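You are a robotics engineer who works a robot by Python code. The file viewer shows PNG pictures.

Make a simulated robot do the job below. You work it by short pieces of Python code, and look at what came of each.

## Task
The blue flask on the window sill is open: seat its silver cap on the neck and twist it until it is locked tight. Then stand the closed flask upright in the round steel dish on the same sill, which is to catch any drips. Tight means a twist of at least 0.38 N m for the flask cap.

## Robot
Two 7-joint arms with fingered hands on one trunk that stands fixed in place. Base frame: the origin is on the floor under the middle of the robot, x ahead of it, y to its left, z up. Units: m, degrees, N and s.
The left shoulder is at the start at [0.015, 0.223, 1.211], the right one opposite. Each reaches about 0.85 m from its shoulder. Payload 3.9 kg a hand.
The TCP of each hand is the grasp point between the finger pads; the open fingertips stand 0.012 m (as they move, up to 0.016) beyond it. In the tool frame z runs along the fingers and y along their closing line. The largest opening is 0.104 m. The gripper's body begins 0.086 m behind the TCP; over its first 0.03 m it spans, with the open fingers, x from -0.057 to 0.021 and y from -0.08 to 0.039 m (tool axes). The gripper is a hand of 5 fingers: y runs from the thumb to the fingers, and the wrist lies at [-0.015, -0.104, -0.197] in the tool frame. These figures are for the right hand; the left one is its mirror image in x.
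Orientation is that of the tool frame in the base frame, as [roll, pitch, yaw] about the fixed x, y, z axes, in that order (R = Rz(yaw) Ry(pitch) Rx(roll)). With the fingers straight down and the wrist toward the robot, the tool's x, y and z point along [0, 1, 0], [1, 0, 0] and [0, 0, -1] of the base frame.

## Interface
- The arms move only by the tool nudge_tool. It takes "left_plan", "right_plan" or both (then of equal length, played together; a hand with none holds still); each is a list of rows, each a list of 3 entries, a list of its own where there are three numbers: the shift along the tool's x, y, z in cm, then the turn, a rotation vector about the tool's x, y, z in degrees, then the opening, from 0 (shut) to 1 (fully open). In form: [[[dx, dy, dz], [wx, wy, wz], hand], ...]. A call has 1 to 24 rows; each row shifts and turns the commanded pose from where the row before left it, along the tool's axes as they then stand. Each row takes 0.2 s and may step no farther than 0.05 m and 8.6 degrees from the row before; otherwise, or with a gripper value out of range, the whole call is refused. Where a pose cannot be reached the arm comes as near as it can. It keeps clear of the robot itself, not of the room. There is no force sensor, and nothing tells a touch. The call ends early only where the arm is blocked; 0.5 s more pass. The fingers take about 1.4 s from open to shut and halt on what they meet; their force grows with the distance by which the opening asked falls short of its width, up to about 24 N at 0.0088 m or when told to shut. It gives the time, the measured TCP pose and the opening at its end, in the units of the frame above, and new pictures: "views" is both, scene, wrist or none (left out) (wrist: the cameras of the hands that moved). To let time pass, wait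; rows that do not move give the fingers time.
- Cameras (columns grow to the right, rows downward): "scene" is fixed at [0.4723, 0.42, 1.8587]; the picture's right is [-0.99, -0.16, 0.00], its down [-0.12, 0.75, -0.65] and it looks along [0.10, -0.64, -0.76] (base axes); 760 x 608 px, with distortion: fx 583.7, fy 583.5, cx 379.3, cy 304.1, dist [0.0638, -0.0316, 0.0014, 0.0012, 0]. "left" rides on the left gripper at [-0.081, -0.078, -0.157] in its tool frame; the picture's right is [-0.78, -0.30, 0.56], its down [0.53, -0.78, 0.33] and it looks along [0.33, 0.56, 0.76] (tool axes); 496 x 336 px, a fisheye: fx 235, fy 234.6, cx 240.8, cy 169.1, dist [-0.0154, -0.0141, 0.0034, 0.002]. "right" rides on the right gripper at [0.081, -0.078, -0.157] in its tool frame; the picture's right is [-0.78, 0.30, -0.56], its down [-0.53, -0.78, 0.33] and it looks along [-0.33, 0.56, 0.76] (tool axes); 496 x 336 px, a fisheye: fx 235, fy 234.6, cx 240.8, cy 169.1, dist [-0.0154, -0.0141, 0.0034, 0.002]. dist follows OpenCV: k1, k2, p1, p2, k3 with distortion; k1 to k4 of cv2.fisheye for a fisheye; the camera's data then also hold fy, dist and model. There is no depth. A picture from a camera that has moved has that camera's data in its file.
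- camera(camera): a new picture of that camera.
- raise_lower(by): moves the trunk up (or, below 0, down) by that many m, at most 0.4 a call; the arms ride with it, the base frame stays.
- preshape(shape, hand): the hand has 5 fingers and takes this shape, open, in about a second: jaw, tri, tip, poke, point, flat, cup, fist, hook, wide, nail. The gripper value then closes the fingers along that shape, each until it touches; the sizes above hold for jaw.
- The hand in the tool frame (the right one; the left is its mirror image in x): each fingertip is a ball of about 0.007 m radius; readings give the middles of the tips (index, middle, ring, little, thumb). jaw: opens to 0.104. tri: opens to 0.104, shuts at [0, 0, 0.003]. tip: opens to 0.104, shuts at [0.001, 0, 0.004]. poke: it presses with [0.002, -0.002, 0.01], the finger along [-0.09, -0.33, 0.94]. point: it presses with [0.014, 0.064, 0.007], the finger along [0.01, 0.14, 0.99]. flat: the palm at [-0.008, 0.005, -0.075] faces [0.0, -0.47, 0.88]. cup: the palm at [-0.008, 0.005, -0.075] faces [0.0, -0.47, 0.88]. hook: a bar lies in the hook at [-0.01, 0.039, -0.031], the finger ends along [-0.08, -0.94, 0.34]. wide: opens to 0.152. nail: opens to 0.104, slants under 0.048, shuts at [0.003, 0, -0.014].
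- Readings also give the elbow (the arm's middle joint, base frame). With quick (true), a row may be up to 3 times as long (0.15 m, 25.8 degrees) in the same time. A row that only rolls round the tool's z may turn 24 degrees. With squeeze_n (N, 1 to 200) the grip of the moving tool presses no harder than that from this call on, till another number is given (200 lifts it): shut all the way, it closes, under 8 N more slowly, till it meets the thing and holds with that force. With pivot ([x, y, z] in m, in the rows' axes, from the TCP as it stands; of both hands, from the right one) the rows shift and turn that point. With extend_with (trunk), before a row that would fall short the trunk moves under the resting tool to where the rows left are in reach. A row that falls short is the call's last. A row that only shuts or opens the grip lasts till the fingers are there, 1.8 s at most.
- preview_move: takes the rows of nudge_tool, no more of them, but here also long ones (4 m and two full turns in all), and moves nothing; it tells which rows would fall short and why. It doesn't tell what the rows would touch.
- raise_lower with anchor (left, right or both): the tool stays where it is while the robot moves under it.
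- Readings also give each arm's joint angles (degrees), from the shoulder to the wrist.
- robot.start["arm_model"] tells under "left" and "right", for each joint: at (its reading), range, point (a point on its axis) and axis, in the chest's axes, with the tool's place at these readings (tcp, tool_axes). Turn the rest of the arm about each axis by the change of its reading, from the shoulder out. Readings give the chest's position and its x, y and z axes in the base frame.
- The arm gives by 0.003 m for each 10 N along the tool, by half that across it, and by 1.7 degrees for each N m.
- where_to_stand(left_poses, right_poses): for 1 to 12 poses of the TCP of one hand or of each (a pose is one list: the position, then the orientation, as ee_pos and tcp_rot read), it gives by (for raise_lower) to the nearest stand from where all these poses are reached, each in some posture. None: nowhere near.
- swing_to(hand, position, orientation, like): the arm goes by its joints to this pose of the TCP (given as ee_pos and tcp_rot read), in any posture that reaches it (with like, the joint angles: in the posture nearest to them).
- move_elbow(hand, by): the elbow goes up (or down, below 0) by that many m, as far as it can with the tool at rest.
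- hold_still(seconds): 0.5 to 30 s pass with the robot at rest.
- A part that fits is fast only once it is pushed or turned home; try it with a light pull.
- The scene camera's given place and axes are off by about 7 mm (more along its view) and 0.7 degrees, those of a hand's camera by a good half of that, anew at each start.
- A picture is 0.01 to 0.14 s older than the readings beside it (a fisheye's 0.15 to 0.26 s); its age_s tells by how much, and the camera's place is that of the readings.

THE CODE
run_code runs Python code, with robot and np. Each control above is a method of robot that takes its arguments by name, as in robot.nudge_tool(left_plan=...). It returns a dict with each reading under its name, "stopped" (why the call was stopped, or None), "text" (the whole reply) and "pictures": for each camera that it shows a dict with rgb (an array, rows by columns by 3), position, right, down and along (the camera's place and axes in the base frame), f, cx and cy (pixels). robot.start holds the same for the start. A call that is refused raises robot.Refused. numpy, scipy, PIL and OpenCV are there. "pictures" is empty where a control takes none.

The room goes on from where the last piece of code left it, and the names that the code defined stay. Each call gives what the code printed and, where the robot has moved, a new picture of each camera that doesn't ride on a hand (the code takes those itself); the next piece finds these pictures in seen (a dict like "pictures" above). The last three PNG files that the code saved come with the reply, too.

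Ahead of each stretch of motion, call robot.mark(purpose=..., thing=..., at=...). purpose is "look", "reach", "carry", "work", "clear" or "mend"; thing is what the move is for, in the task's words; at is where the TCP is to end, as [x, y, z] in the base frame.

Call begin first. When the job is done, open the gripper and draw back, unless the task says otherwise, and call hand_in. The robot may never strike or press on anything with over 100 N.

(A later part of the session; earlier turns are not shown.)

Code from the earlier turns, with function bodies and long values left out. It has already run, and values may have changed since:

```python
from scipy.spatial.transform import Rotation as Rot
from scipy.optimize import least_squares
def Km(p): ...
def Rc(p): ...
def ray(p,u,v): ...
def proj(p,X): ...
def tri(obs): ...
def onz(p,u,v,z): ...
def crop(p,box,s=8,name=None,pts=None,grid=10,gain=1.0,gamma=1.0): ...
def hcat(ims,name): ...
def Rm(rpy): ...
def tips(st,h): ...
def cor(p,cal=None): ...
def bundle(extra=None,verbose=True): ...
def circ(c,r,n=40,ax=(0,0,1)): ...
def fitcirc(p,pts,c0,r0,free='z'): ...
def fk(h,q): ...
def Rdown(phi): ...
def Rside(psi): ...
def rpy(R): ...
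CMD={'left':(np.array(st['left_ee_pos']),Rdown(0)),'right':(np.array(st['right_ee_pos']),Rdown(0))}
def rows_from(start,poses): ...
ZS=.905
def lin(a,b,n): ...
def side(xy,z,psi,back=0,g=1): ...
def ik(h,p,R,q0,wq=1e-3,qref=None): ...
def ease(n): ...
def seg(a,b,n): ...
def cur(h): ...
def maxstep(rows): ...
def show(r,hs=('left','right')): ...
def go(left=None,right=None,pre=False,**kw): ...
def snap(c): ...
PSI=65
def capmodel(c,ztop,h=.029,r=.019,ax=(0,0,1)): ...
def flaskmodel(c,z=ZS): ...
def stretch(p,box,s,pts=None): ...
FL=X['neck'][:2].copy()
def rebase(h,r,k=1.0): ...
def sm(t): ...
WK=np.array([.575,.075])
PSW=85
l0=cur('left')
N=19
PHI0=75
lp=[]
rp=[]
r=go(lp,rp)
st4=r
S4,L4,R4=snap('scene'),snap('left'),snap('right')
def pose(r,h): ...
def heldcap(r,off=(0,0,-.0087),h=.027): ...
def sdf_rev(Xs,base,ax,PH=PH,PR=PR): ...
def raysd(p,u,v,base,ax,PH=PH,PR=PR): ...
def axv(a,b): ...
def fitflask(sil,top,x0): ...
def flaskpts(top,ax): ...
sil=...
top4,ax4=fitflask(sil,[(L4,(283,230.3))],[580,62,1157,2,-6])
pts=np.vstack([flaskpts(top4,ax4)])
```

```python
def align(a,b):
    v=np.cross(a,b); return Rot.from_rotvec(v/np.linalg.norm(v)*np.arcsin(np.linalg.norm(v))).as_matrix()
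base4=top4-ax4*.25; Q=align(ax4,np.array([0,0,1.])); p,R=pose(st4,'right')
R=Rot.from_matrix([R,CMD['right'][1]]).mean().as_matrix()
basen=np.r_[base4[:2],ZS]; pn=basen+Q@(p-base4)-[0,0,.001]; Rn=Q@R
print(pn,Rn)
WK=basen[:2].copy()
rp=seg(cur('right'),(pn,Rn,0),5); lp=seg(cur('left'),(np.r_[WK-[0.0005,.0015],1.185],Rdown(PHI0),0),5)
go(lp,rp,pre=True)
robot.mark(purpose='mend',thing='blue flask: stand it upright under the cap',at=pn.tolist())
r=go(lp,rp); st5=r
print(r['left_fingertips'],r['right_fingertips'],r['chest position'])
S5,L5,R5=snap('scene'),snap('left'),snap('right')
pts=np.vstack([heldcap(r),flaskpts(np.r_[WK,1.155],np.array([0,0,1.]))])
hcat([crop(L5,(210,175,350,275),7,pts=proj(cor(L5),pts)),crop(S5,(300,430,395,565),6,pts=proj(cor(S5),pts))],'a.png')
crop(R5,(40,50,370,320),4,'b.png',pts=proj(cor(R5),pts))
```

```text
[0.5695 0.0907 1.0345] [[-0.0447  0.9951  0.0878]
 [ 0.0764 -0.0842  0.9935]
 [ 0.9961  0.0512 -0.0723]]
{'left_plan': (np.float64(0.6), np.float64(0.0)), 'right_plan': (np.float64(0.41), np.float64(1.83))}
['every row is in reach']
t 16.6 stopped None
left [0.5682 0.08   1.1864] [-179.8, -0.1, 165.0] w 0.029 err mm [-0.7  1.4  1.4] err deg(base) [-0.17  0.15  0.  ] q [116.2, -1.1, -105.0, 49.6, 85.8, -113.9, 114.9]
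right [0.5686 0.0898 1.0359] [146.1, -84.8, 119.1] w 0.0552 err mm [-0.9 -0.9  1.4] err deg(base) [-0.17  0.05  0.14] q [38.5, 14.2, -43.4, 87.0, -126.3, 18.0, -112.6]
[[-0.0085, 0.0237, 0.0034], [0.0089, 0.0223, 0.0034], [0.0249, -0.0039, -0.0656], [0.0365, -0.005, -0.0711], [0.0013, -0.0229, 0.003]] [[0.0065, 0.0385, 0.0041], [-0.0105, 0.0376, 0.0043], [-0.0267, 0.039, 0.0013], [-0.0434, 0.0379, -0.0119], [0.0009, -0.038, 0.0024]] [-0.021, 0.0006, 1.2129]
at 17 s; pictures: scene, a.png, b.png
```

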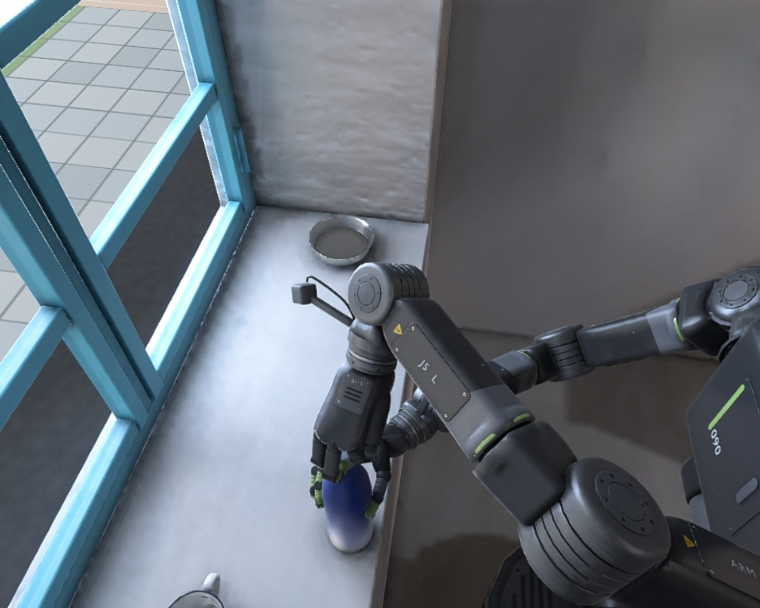

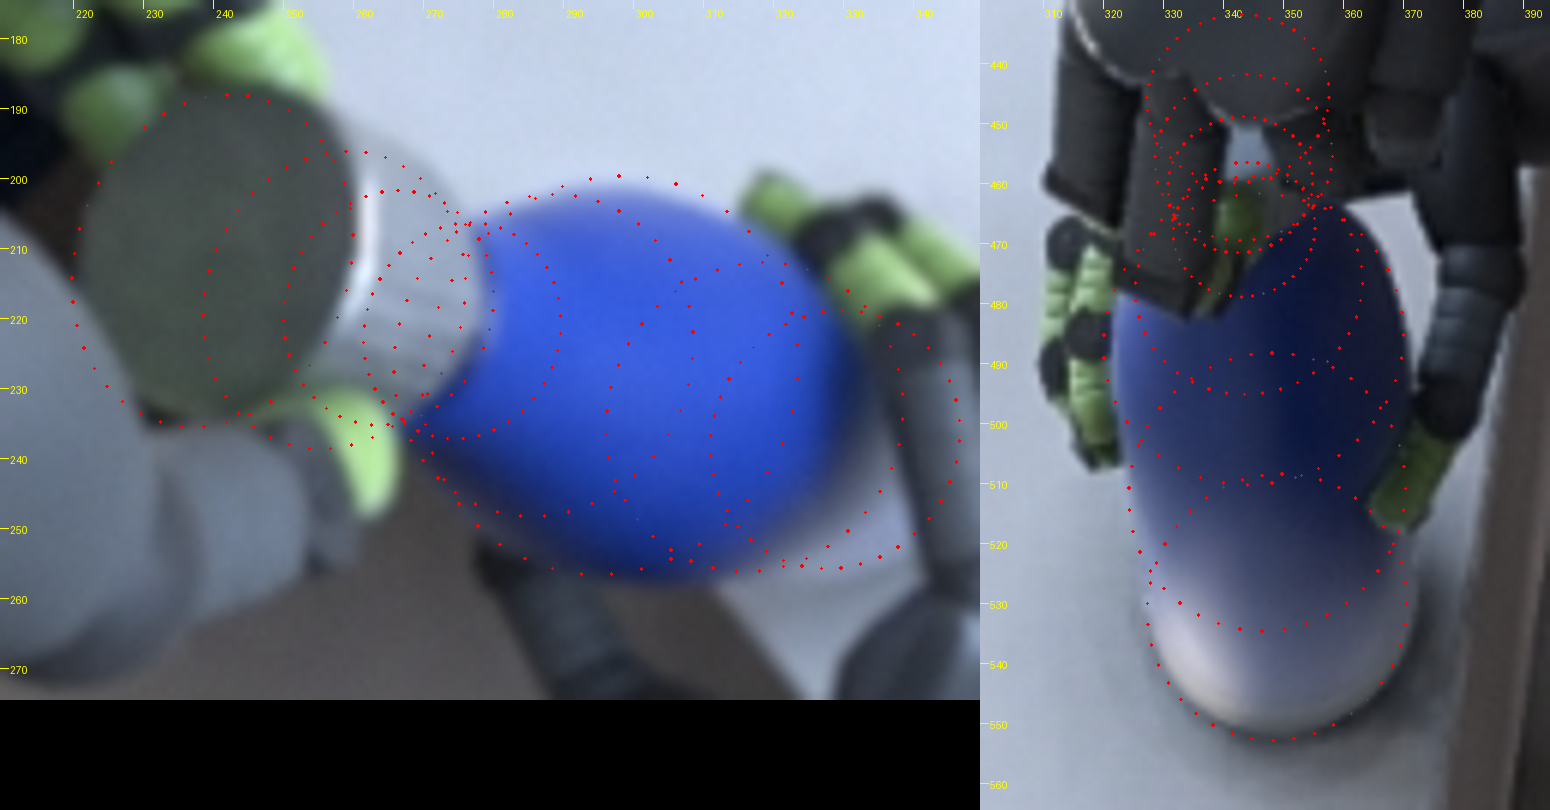

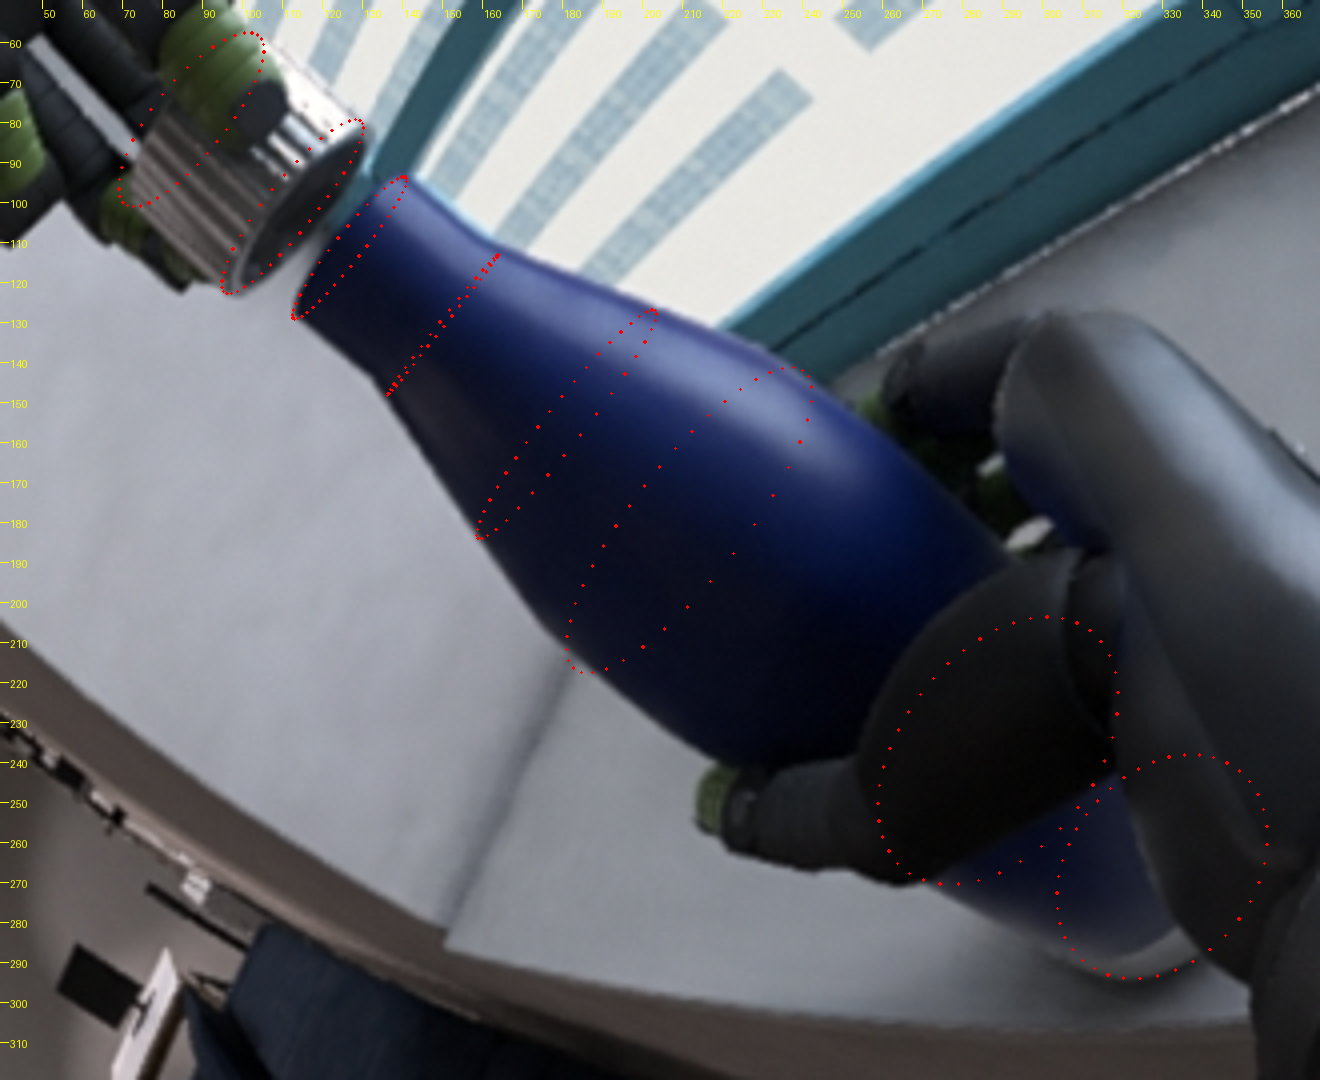

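```python
crop(R5,(60,50,170,150),10,'a.png',grid=5)
crop(L5,(212,178,342,265),10,'b.png',grid=5)
```

```text
at 17 s; pictures: a.png, b.png
```

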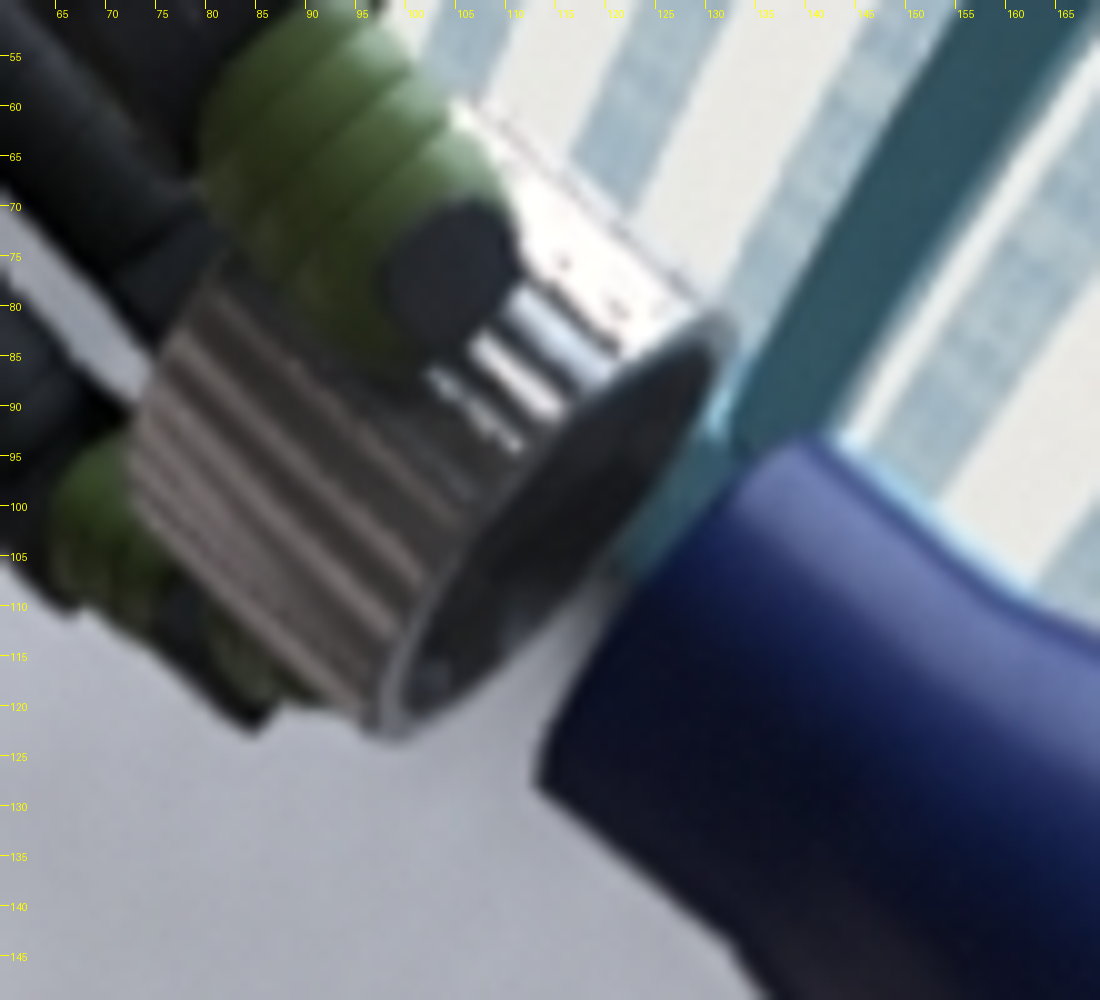

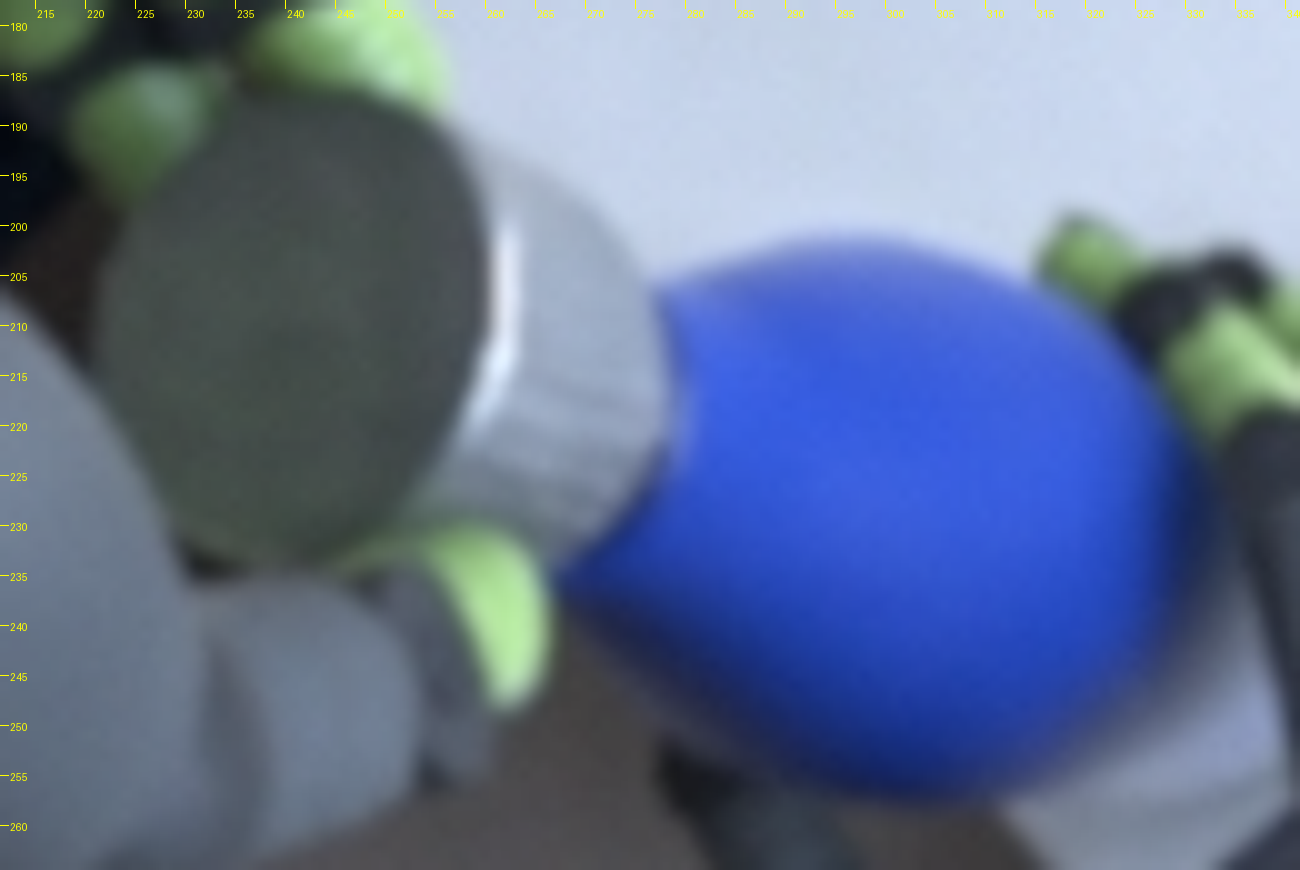

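```python
def fitcap(sil,x0,fixdim=None):
    def f(x):
        ax=axv(x[3],x[4]); rr,h=(x[5]/1000,x[6]/1000) if fixdim is None else fixdim
        ph=np.array([0,h-.0015,h]);pr=np.array([rr,rr,rr-.0015]); r=[]
        for p,pts in sil:
            pc=cor(p); r+=[raysd(pc,u,v,x[:3]/1000,ax,ph,pr)*1000 for u,v in pts]
        return r+[(x[5]-19.2)/.5,(x[6]-27)/2]
    s=least_squares(f,x0,loss='soft_l1'); x=s.x
    print('cap bottom',x[:3].round(1),'tilt',x[3:5].round(2),'r,h',x[5:].round(1),'res',s.fun.round(1)); return x
xc=fitcap([(R5,[(108,60),(118,68),(128,77),(133,82.5),(130,92),(123,103),(114,113),(105,120.5),(99,124),(92,119),(83,110.5),(75,102.5),(72.3,96),(74.5,86),(80,76)]),
 (L5,[(221,210),(224,199),(233,187.5),(243,186),(253,188.7),(262,193),(270,198),(276,206),(278.3,217),(275.5,226),(270,232),(240,234.5),(231,232)])],[568,80,1167,0,0,19.2,27])
sil=[(R5,[(112.7,128),(122,136),(132,144),(136,149),(141.5,93),(150,100.5),(159,108.5),(169,113),(130,100.5),(119,113),(275,271.5),(290,279),(305,287),(322,293),(334,290),(190,220),(210,234),(250,152),(280,179)]),
(L5,[(297,200.7),(310,204),(320,209),(302,257.7),(290,255.5),(318,257),(330,256.5)]),
(S5,[(321.7,490),(323.5,510),(326.3,530),(330,543),(338,549.5),(348,551.7),(360,548),(369,539),(371.5,527),(370,480),(371.5,495)])]
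top5,ax5=fitflask(sil,[],[569,80,1155,0,0])
print(pose(st5,'left'))
```

```text
cap bottom [ 569.3   81.3 1165.7] tilt [ 1.63 -1.11] r,h [19.3 29.4] res [-0.3  0.3  0.3 -0.2 -0.2  0.3  0.1 -0.4 -0.3 -0.  -0.  -0.1 -0.6 -0.4  0.   0.3  0.7  1.6  0.  -0.4 -0.  -0.4 -0.4  0.5  0.6  0.1  0.1  0.2  0.2  1.2]
top [ 568.4   78.3 1155.7] tilt toward +x,+y [-0.37 -0.19] base [570.   79.1 905.7] res [-0.4 -0.3 -0.3  0.3  0.2 -0.  -0.3  0.3 -0.3  0.1  0.  -0.3  0.1 -0.4 -1.1 -0.6  0.1 -1.6 -1.7 -0.5 -0.7  0.6  0.1 -2.1  0.5  1.2 -0.6  0.4  0.5  0.8  0.1
 -0.2 -0.2  0.7  1.  -0.2  0.8]
(array([0.5682, 0.08  , 1.1864]), array([[-0.9659,  0.2588, -0.0026],
       [ 0.2588,  0.9659, -0.0029],
       [ 0.0017, -0.0035, -1.    ]]))
at 17 s; pictures: none, as the robot has not moved
```

```python
l=cur('left'); c=l[0]+[-.0005,-.0022,0]
robot.mark(purpose='carry',thing='silver cap onto the neck of the flask',at=(c-[0,0,.02]).tolist())
r=go([(c-[0,0,d],l[1],0) for d in (.003,.007,.011,.015,.018,.02)]); st6=r
print(r['left_fingertips'],r['right_fingertips'])
L6,R6=snap('left'),snap('right')
hcat([crop(R6,(70,55,190,165),7,grid=10),crop(L6,(212,178,342,265),6,grid=10)],'a.png')
```

```text
t 18.1 stopped None
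left [0.569  0.079  1.1657] [-179.9, 0.0, 165.1] w 0.0289 err mm [0.6 2.6 0.7] err deg(base) [-0.1   0.03  0.1 ] q [114.5, -0.3, -104.9, 52.1, 85.2, -113.0, 117.5]
right [0.5684 0.0899 1.036 ] [147.8, -84.8, 117.5] w 0.0553 err mm [-1.1 -0.8  1.5] err deg(base) [-0.24  0.18  0.23] q [38.4, 14.1, -43.2, 87.1, -126.6, 18.3, -112.4]
[[-0.0085, 0.0237, 0.0034], [0.0089, 0.0223, 0.0034], [0.0249, -0.0039, -0.0656], [0.0365, -0.005, -0.0711], [0.0013, -0.0229, 0.003]] [[0.0065, 0.0385, 0.0041], [-0.0105, 0.0376, 0.0043], [-0.0263, 0.0394, -0.0003], [-0.0435, 0.0389, -0.0118], [0.0014, -0.0358, 0.003]]
at 18 s; pictures: scene, a.png
```

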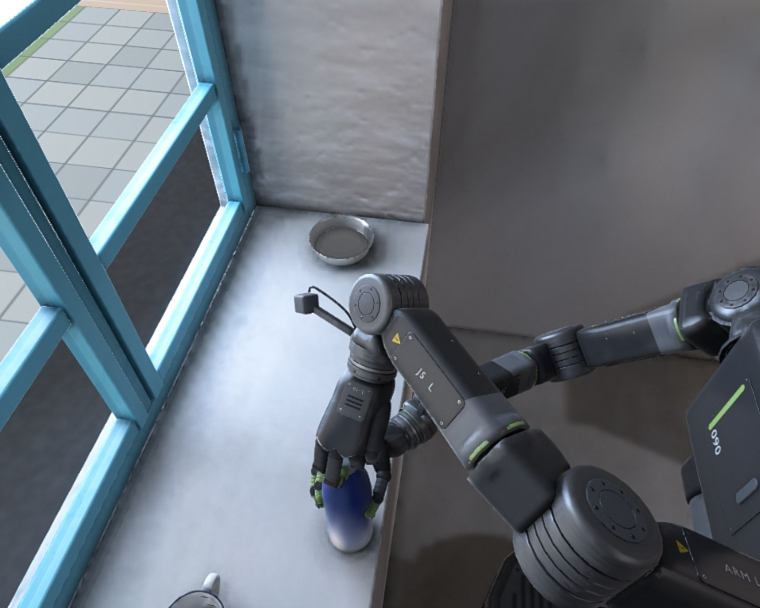

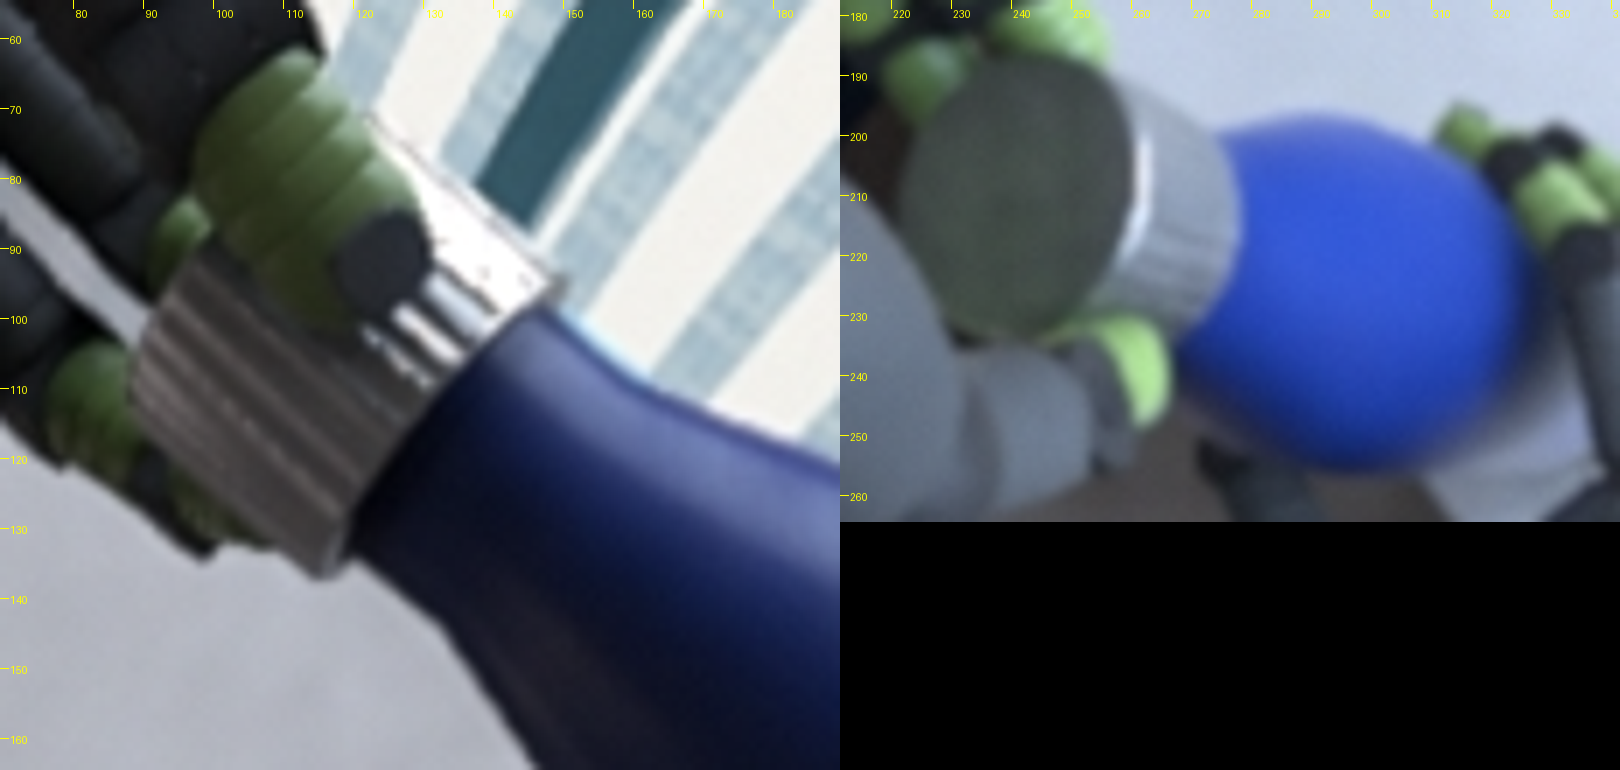

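```python
xc6=fitcap([(R6,[(123,71),(135,81),(145,89.5),(150,95),(115.5,137.3),(108,132),(98,123),(90,115),(88,110),(90.5,101.5),(96,93)]),
 (L6,[(221,210),(224,199),(233,187.5),(243,186),(253,188.7),(262,193),(270,198),(276,206),(278.3,217),(275.5,226),(270,232),(240,234.5),(231,232)])],[568,80,1147,0,0,19.2,29])
for d in (0,.01,.02): print(proj(cor(R6),[[.569,.08,1.1657-d]]))
```

```text
cap bottom [ 569.3   79.8 1147. ] tilt [1.47 0.22] r,h [19.5 29.8] res [ 0.3 -0.   0.  -0.6 -0.2  0.4  0.3 -0.1  0.4  0.1 -0.2 -0.4  0.   1.2 -0.2 -0.3  0.2 -0.1 -0.2  0.6  0.7 -0.  -0.1 -0.2  0.5  1.4]
[[115.4542 102.12  ]]
[[125.5217 110.543 ]]
[[135.8827 119.1184]]
at 18 s; pictures: none, as the robot has not moved
```

```python
l=cur('left'); c=l[0]+[-.0005,-.0005,0]
robot.mark(purpose='carry',thing='silver cap seated on the neck of the flask',at=(c-[0,0,.008]).tolist())
r=go([(c-[0,0,d],l[1],0) for d in (.003,.006,.008)]); st7=r
print(r['left_fingertips'],r['right_fingertips'])
L7,R7=snap('left'),snap('right')
hcat([crop(R7,(70,55,190,165),7,grid=10),crop(L7,(212,178,342,265),6,grid=10)],'a.png')
```

```text
t 19.0 stopped None
left [0.5676 0.0792 1.1642] [179.8, 0.3, 165.0] w 0.0295 err mm [-0.3  3.3  7.2] err deg(base) [ 0.12 -0.34  0.  ] q [114.2, -0.1, -104.8, 52.5, 84.8, -112.8, 117.9]
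right [0.5681 0.0899 1.036 ] [145.0, -84.8, 120.2] w 0.055 err mm [-1.4 -0.8  1.5] err deg(base) [-0.12 -0.04  0.14] q [38.6, 14.1, -43.5, 86.8, -126.2, 18.0, -112.6]
[[-0.009, 0.022, 0.0038], [0.0089, 0.0223, 0.0034], [0.0249, -0.0039, -0.0656], [0.0365, -0.005, -0.0711], [0.0005, -0.0229, 0.0024]] [[0.0065, 0.0385, 0.0041], [-0.0105, 0.0376, 0.0043], [-0.0263, 0.0394, -0.0003], [-0.0426, 0.0388, -0.0123], [0.0005, -0.036, 0.0032]]
at 19 s; pictures: scene, a.png
```

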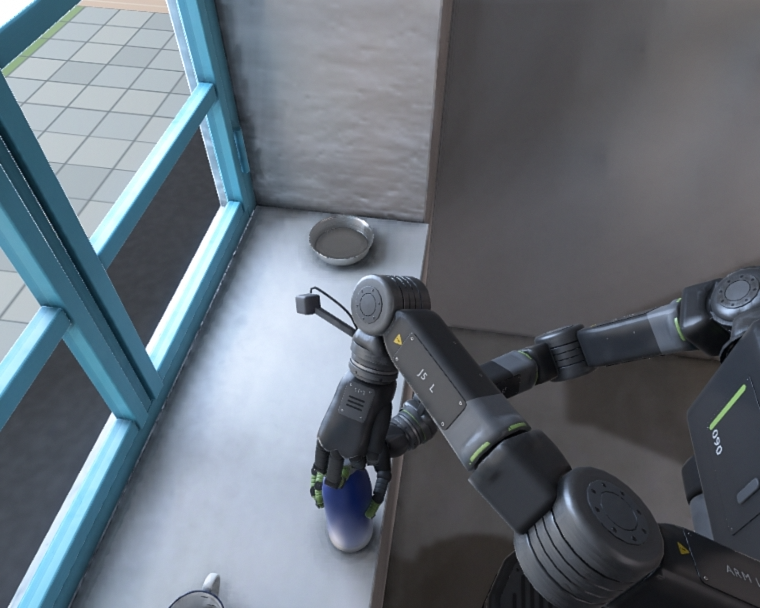

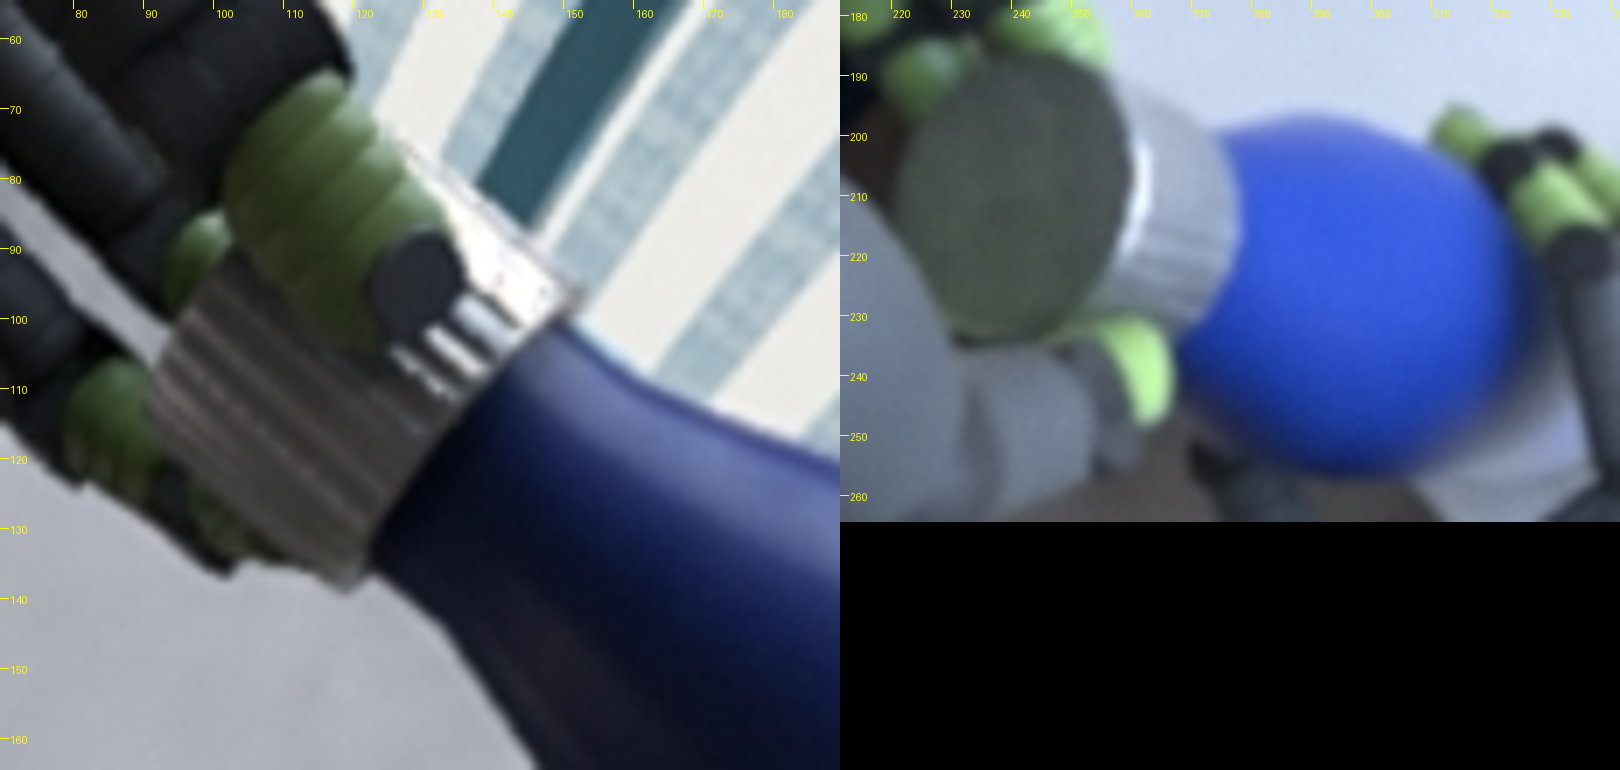

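```python
l=cur('left'); c=l[0]+[0,.001,.003]
def twist(c,f0,f1,step=13,g=0):
    n=int(np.ceil(abs(f1-f0)/step))+2
    return [(c,Rdown(f0+(f1-f0)*t),g) for t in ease(n)]
lp=[(c,Rdown(72),0)]+twist(c,72,-97)
go(lp,pre=True)
robot.mark(purpose='work',thing='twist the silver cap clockwise',at=c.tolist())
r=go(lp); st8=r
print(r['left_fingertips'],r['right_fingertips'])
L8,R8=snap('left'),snap('right')
hcat([crop(R8,(70,55,190,165),7,grid=10),crop(L8,(212,178,342,265),6,grid=10)],'a.png')
```

```text
{'left_plan': (np.float64(0.32), np.float64(13.63))}
['every row is in reach']
t 22.6 stopped None
left [0.5673 0.0804 1.1647] [179.8, -0.3, -6.9] w 0.0293 err mm [-0.6  3.5  4.7] err deg(base) [-0.23 -0.27  0.1 ] q [100.2, 16.9, -75.2, 44.8, 118.0, -92.4, -62.5]
right [0.5683 0.0899 1.0375] [146.6, -84.6, 118.5] w 0.055 err mm [-1.2 -0.8  3. ] err deg(base) [-0.36 -0.01  0.03] q [38.2, 13.9, -43.0, 87.3, -127.0, 18.6, -112.2]
[[-0.009, 0.022, 0.0038], [0.009, 0.0215, 0.0042], [0.0249, -0.0039, -0.0656], [0.0365, -0.005, -0.0711], [0.0003, -0.0224, 0.0033]] [[0.0066, 0.037, 0.0041], [-0.0118, 0.0372, 0.0046], [-0.0276, 0.0381, 0.0002], [-0.0435, 0.0376, -0.0108], [-0.0002, -0.0372, 0.0026]]
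at 23 s; pictures: scene, a.png
```

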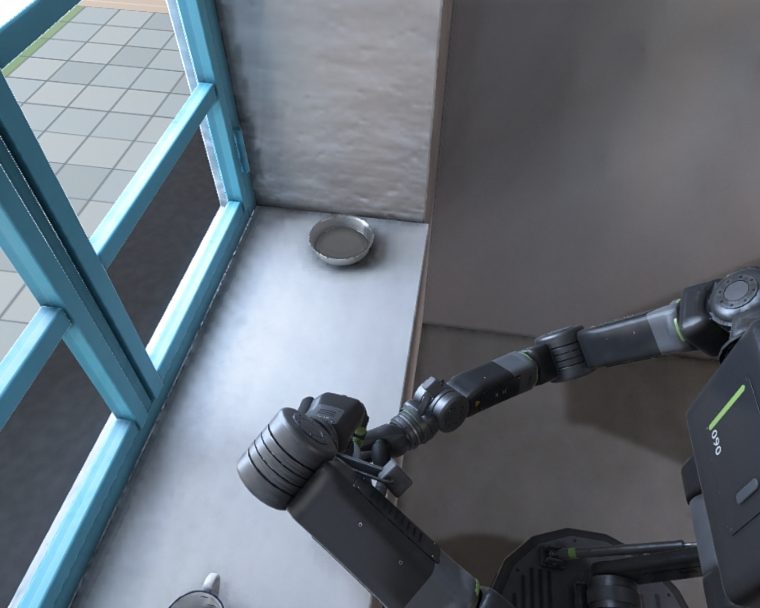

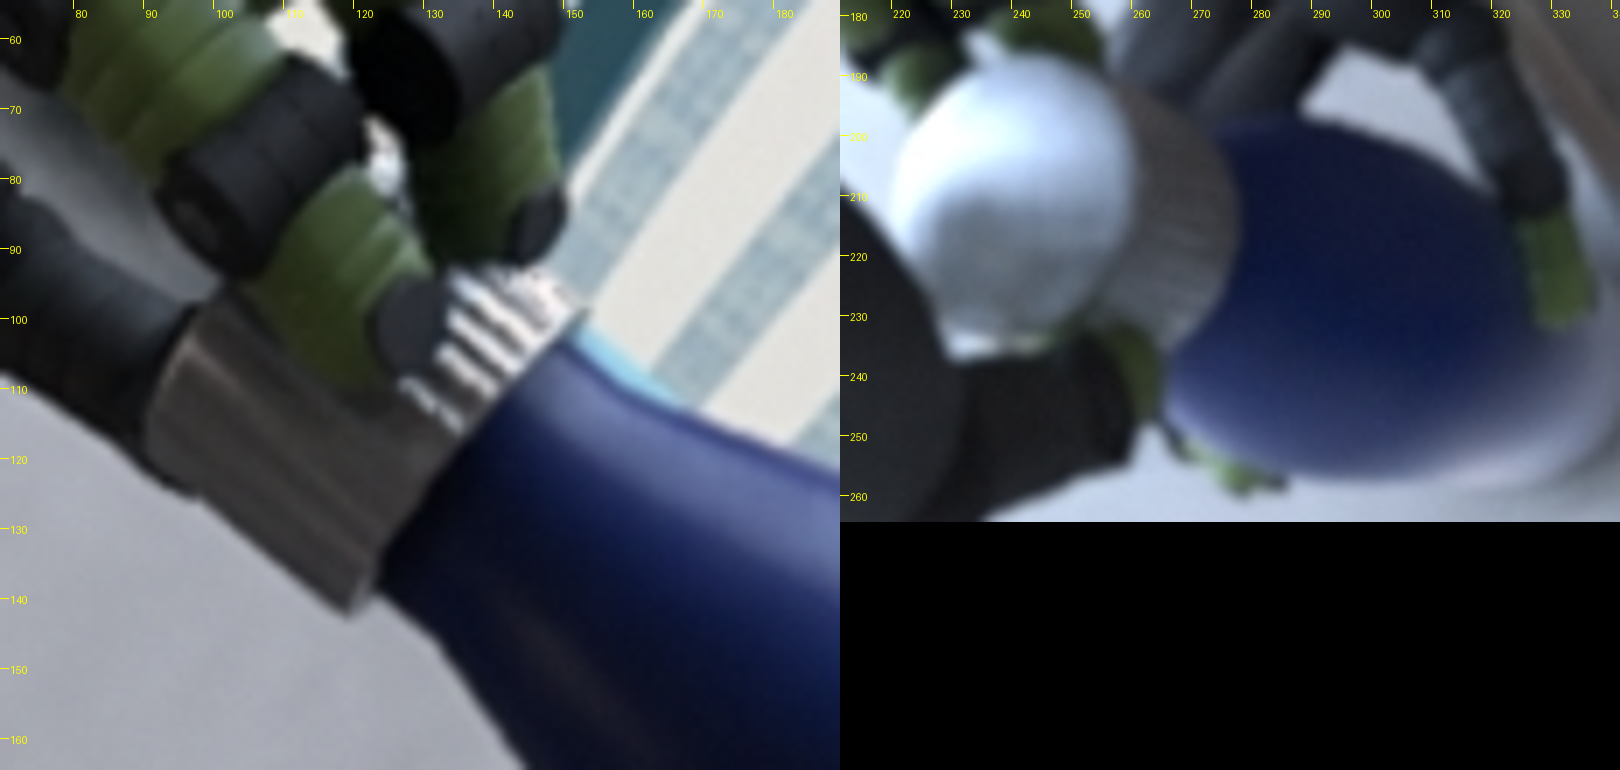

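```python
l=cur('left'); c=l[0]
robot.mark(purpose='work',thing='regrip the silver cap for the next twist',at=c.tolist())
lp=[(c,l[1],.56)]+twist(c,-97,75,step=20,g=.56)
go(lp,pre=True)
r=go(lp); st9=r
print(r['left_fingertips'],r['right_fingertips'],r['chest position'],st8['chest position'],st7['chest position'])
L9,R9=snap('left'),snap('right')
hcat([crop(R9,(70,55,190,165),7,grid=10),crop(L9,(212,168,342,265),6,grid=10)],'a.png')
```

```text
{'left_plan': (np.float64(0.0), np.float64(20.48))}
['every row is in reach']
t 26.5 stopped None
left [0.5662 0.0787 1.1611] [-179.8, 0.1, 165.4] w 0.0577 err mm [-1.7  1.8  1.1] err deg(base) [-0.22 -0.05  0.4 ] q [115.6, -0.4, -107.9, 52.8, 88.3, -111.3, 118.6]
right [0.5689 0.0913 1.0361] [143.8, -84.9, 121.4] w 0.055 err mm [-0.6  0.6  1.6] err deg(base) [ 0.02 -0.08  0.15] q [38.5, 14.2, -43.5, 87.1, -126.6, 18.0, -112.0]
[[-0.0089, 0.036, 0.0043], [0.0088, 0.036, 0.0033], [0.0252, -0.0073, -0.0551], [0.0369, -0.0085, -0.0622], [0.0004, -0.0358, 0.0031]] [[0.0069, 0.0377, 0.0037], [-0.0107, 0.0378, 0.0034], [-0.0276, 0.0381, 0.0002], [-0.0424, 0.0385, -0.0137], [-0.0002, -0.0372, 0.0026]] [-0.0236, -0.0011, 1.2118] [-0.0233, -0.0005, 1.2123] [-0.0259, -0.0002, 1.2122]
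at 27 s; pictures: scene, a.png
```

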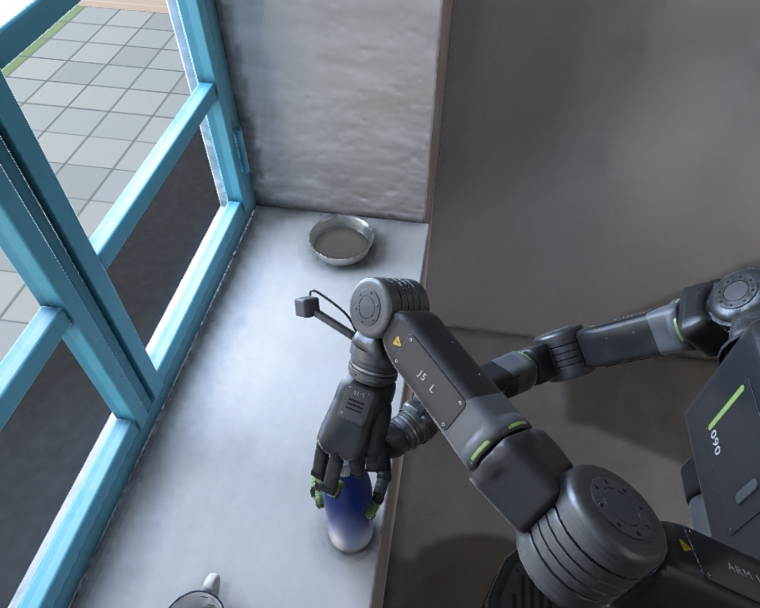

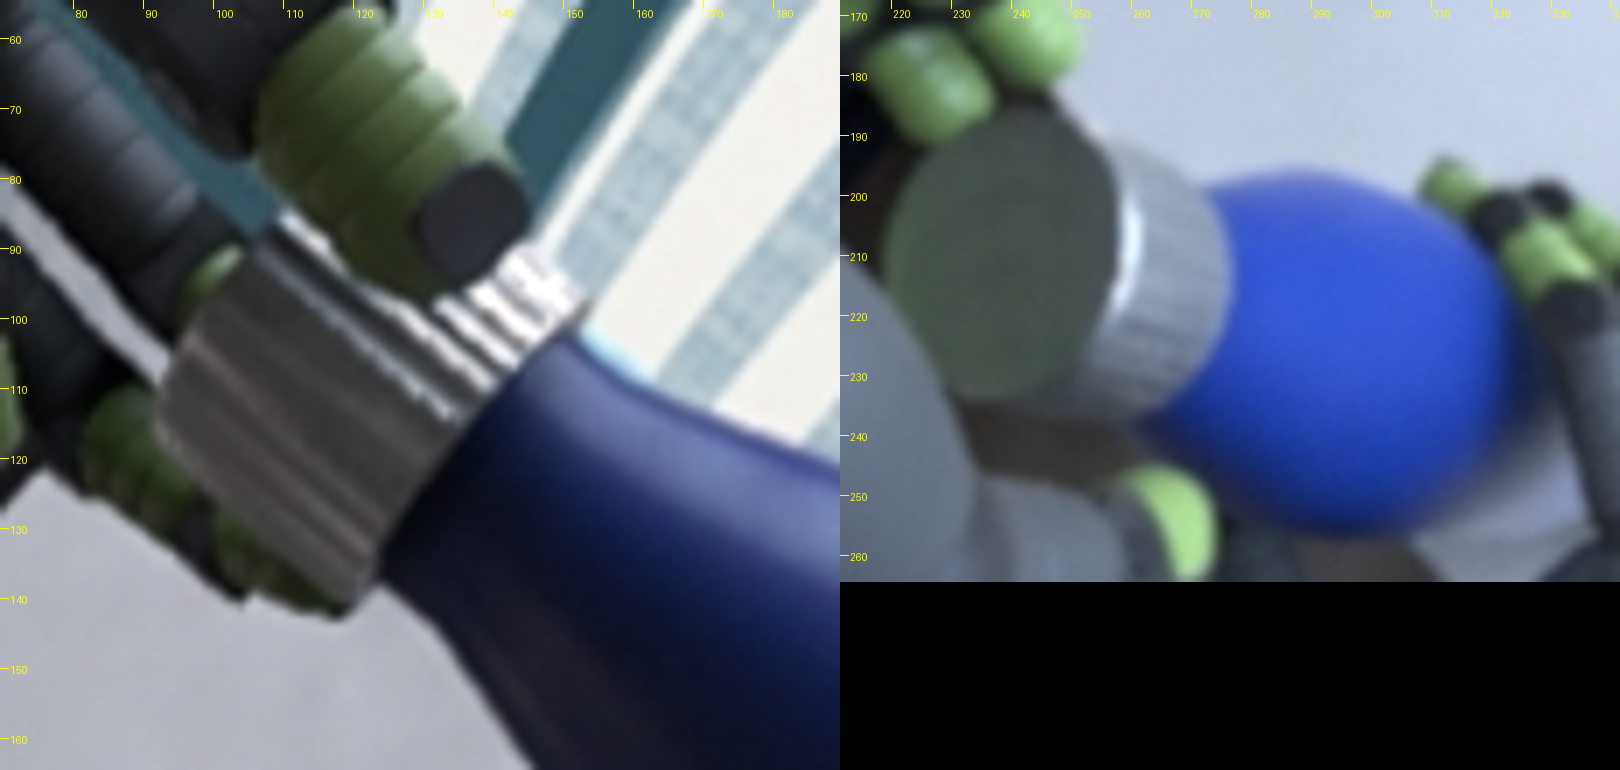

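```python
l=cur('left'); c=l[0]+[.0005,.0003,0]
robot.mark(purpose='work',thing='twist the silver cap clockwise until tight',at=c.tolist())
lp=[(c,l[1],.5),(c,l[1],0)]+twist(c,75,-25)
r=go(lp); st10=r
print(r['left_fingertips'],r['right_fingertips'],r['chest position'])
L10,R10=snap('left'),snap('right')
hcat([crop(R10,(70,55,190,165),7,grid=10),crop(L10,(212,168,342,265),6,grid=10)],'a.png')
```

```text
t 30.5 stopped None
left [0.5682 0.0805 1.1592] [179.9, -0.2, 65.0] w 0.0282 err mm [-0.2  3.3 -0.8] err deg(base) [ 0.14 -0.18 -0.  ] q [112.2, 30.2, -95.3, 84.8, 88.3, -65.1, 32.9]
right [0.5689 0.0916 1.0361] [144.4, -84.9, 120.8] w 0.0554 err mm [-0.6  0.9  1.6] err deg(base) [-0.   -0.03  0.14] q [38.4, 14.1, -43.1, 87.4, -127.2, 18.3, -111.8]
[[-0.0092, 0.0224, 0.0043], [0.0091, 0.0212, 0.0039], [0.0244, -0.0052, -0.0643], [0.0372, -0.0058, -0.0701], [0.0013, -0.0242, 0.0035]] [[0.0073, 0.0378, 0.0043], [-0.0107, 0.0378, 0.0034], [-0.0276, 0.0381, 0.0002], [-0.0417, 0.0377, -0.0121], [-0.0002, -0.0372, 0.0026]] [-0.0237, 0.0001, 1.2112]
at 31 s; pictures: scene, a.png
```

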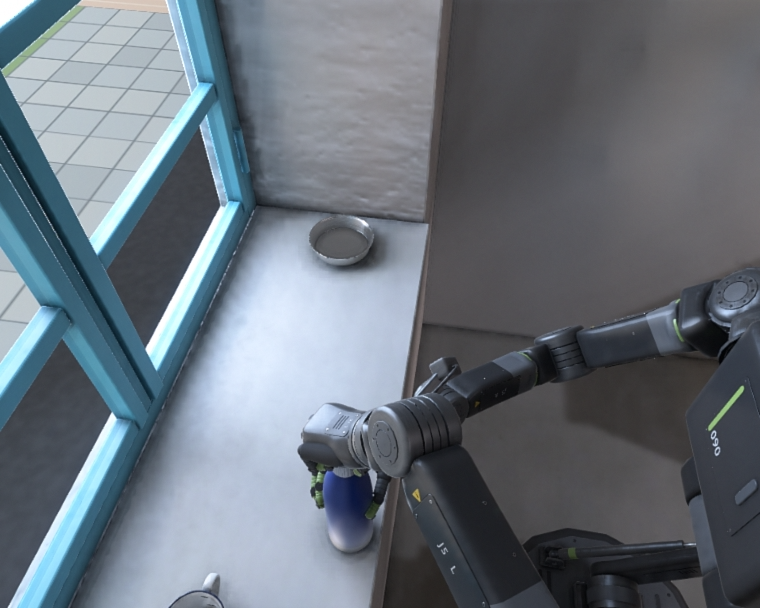

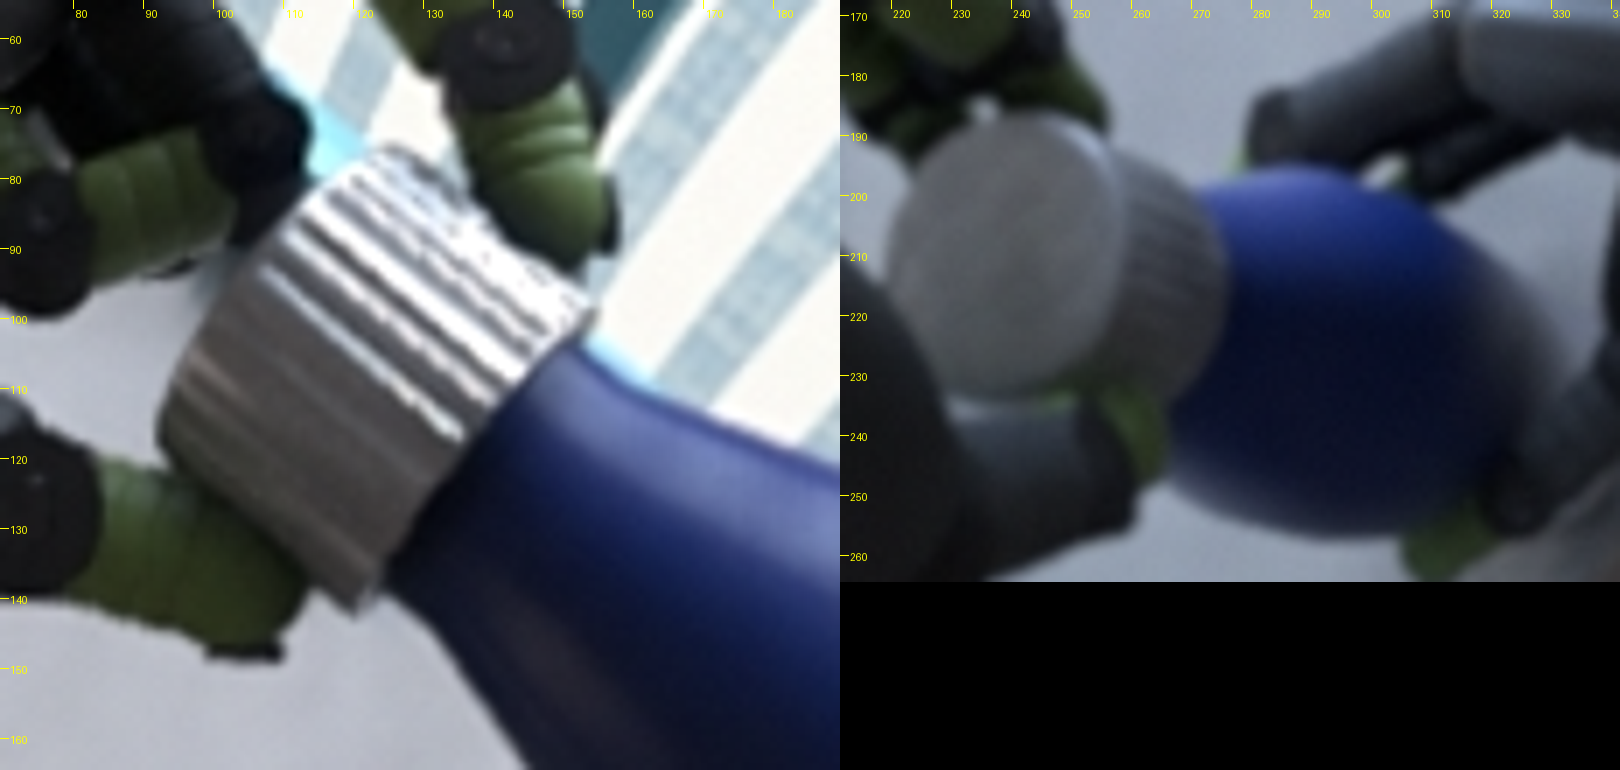

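```python
l=cur('left'); c=l[0]+[0,.0003,-.001]
lp=[(c,Rdown(-29),0)]+twist(c,-29,-97,step=11)
r=go(lp); st11=r
print(r['left_fingertips'],r['right_fingertips'],r['chest position'])
L11,R11=snap('left'),snap('right')
hcat([crop(R11,(70,55,190,165),7,grid=10),crop(L11,(212,168,342,265),6,grid=10)],'a.png')
```

```text
t 32.9 stopped None
left [0.5675 0.0807 1.158 ] [179.7, 0.1, -6.9] w 0.0286 err mm [-0.9  3.2 -1. ] err deg(base) [-0.29  0.14  0.1 ] q [100.5, 17.0, -76.9, 44.8, 119.5, -92.0, -62.8]
right [0.568 0.092 1.036] [144.4, -84.9, 120.8] w 0.0554 err mm [-1.5  1.3  1.5] err deg(base) [-0.   -0.03  0.14] q [38.3, 14.0, -43.1, 87.5, -127.5, 18.4, -111.5]
[[-0.0082, 0.022, 0.0042], [0.0091, 0.0212, 0.0039], [0.025, -0.0042, -0.0661], [0.0372, -0.0058, -0.0701], [-0.0003, -0.0239, 0.0031]] [[0.0073, 0.0378, 0.0043], [-0.0107, 0.0378, 0.0034], [-0.0276, 0.0381, 0.0002], [-0.0417, 0.0377, -0.0121], [-0.0002, -0.0372, 0.0026]] [-0.0235, -0.0003, 1.2111]
at 33 s; pictures: scene, a.png
```

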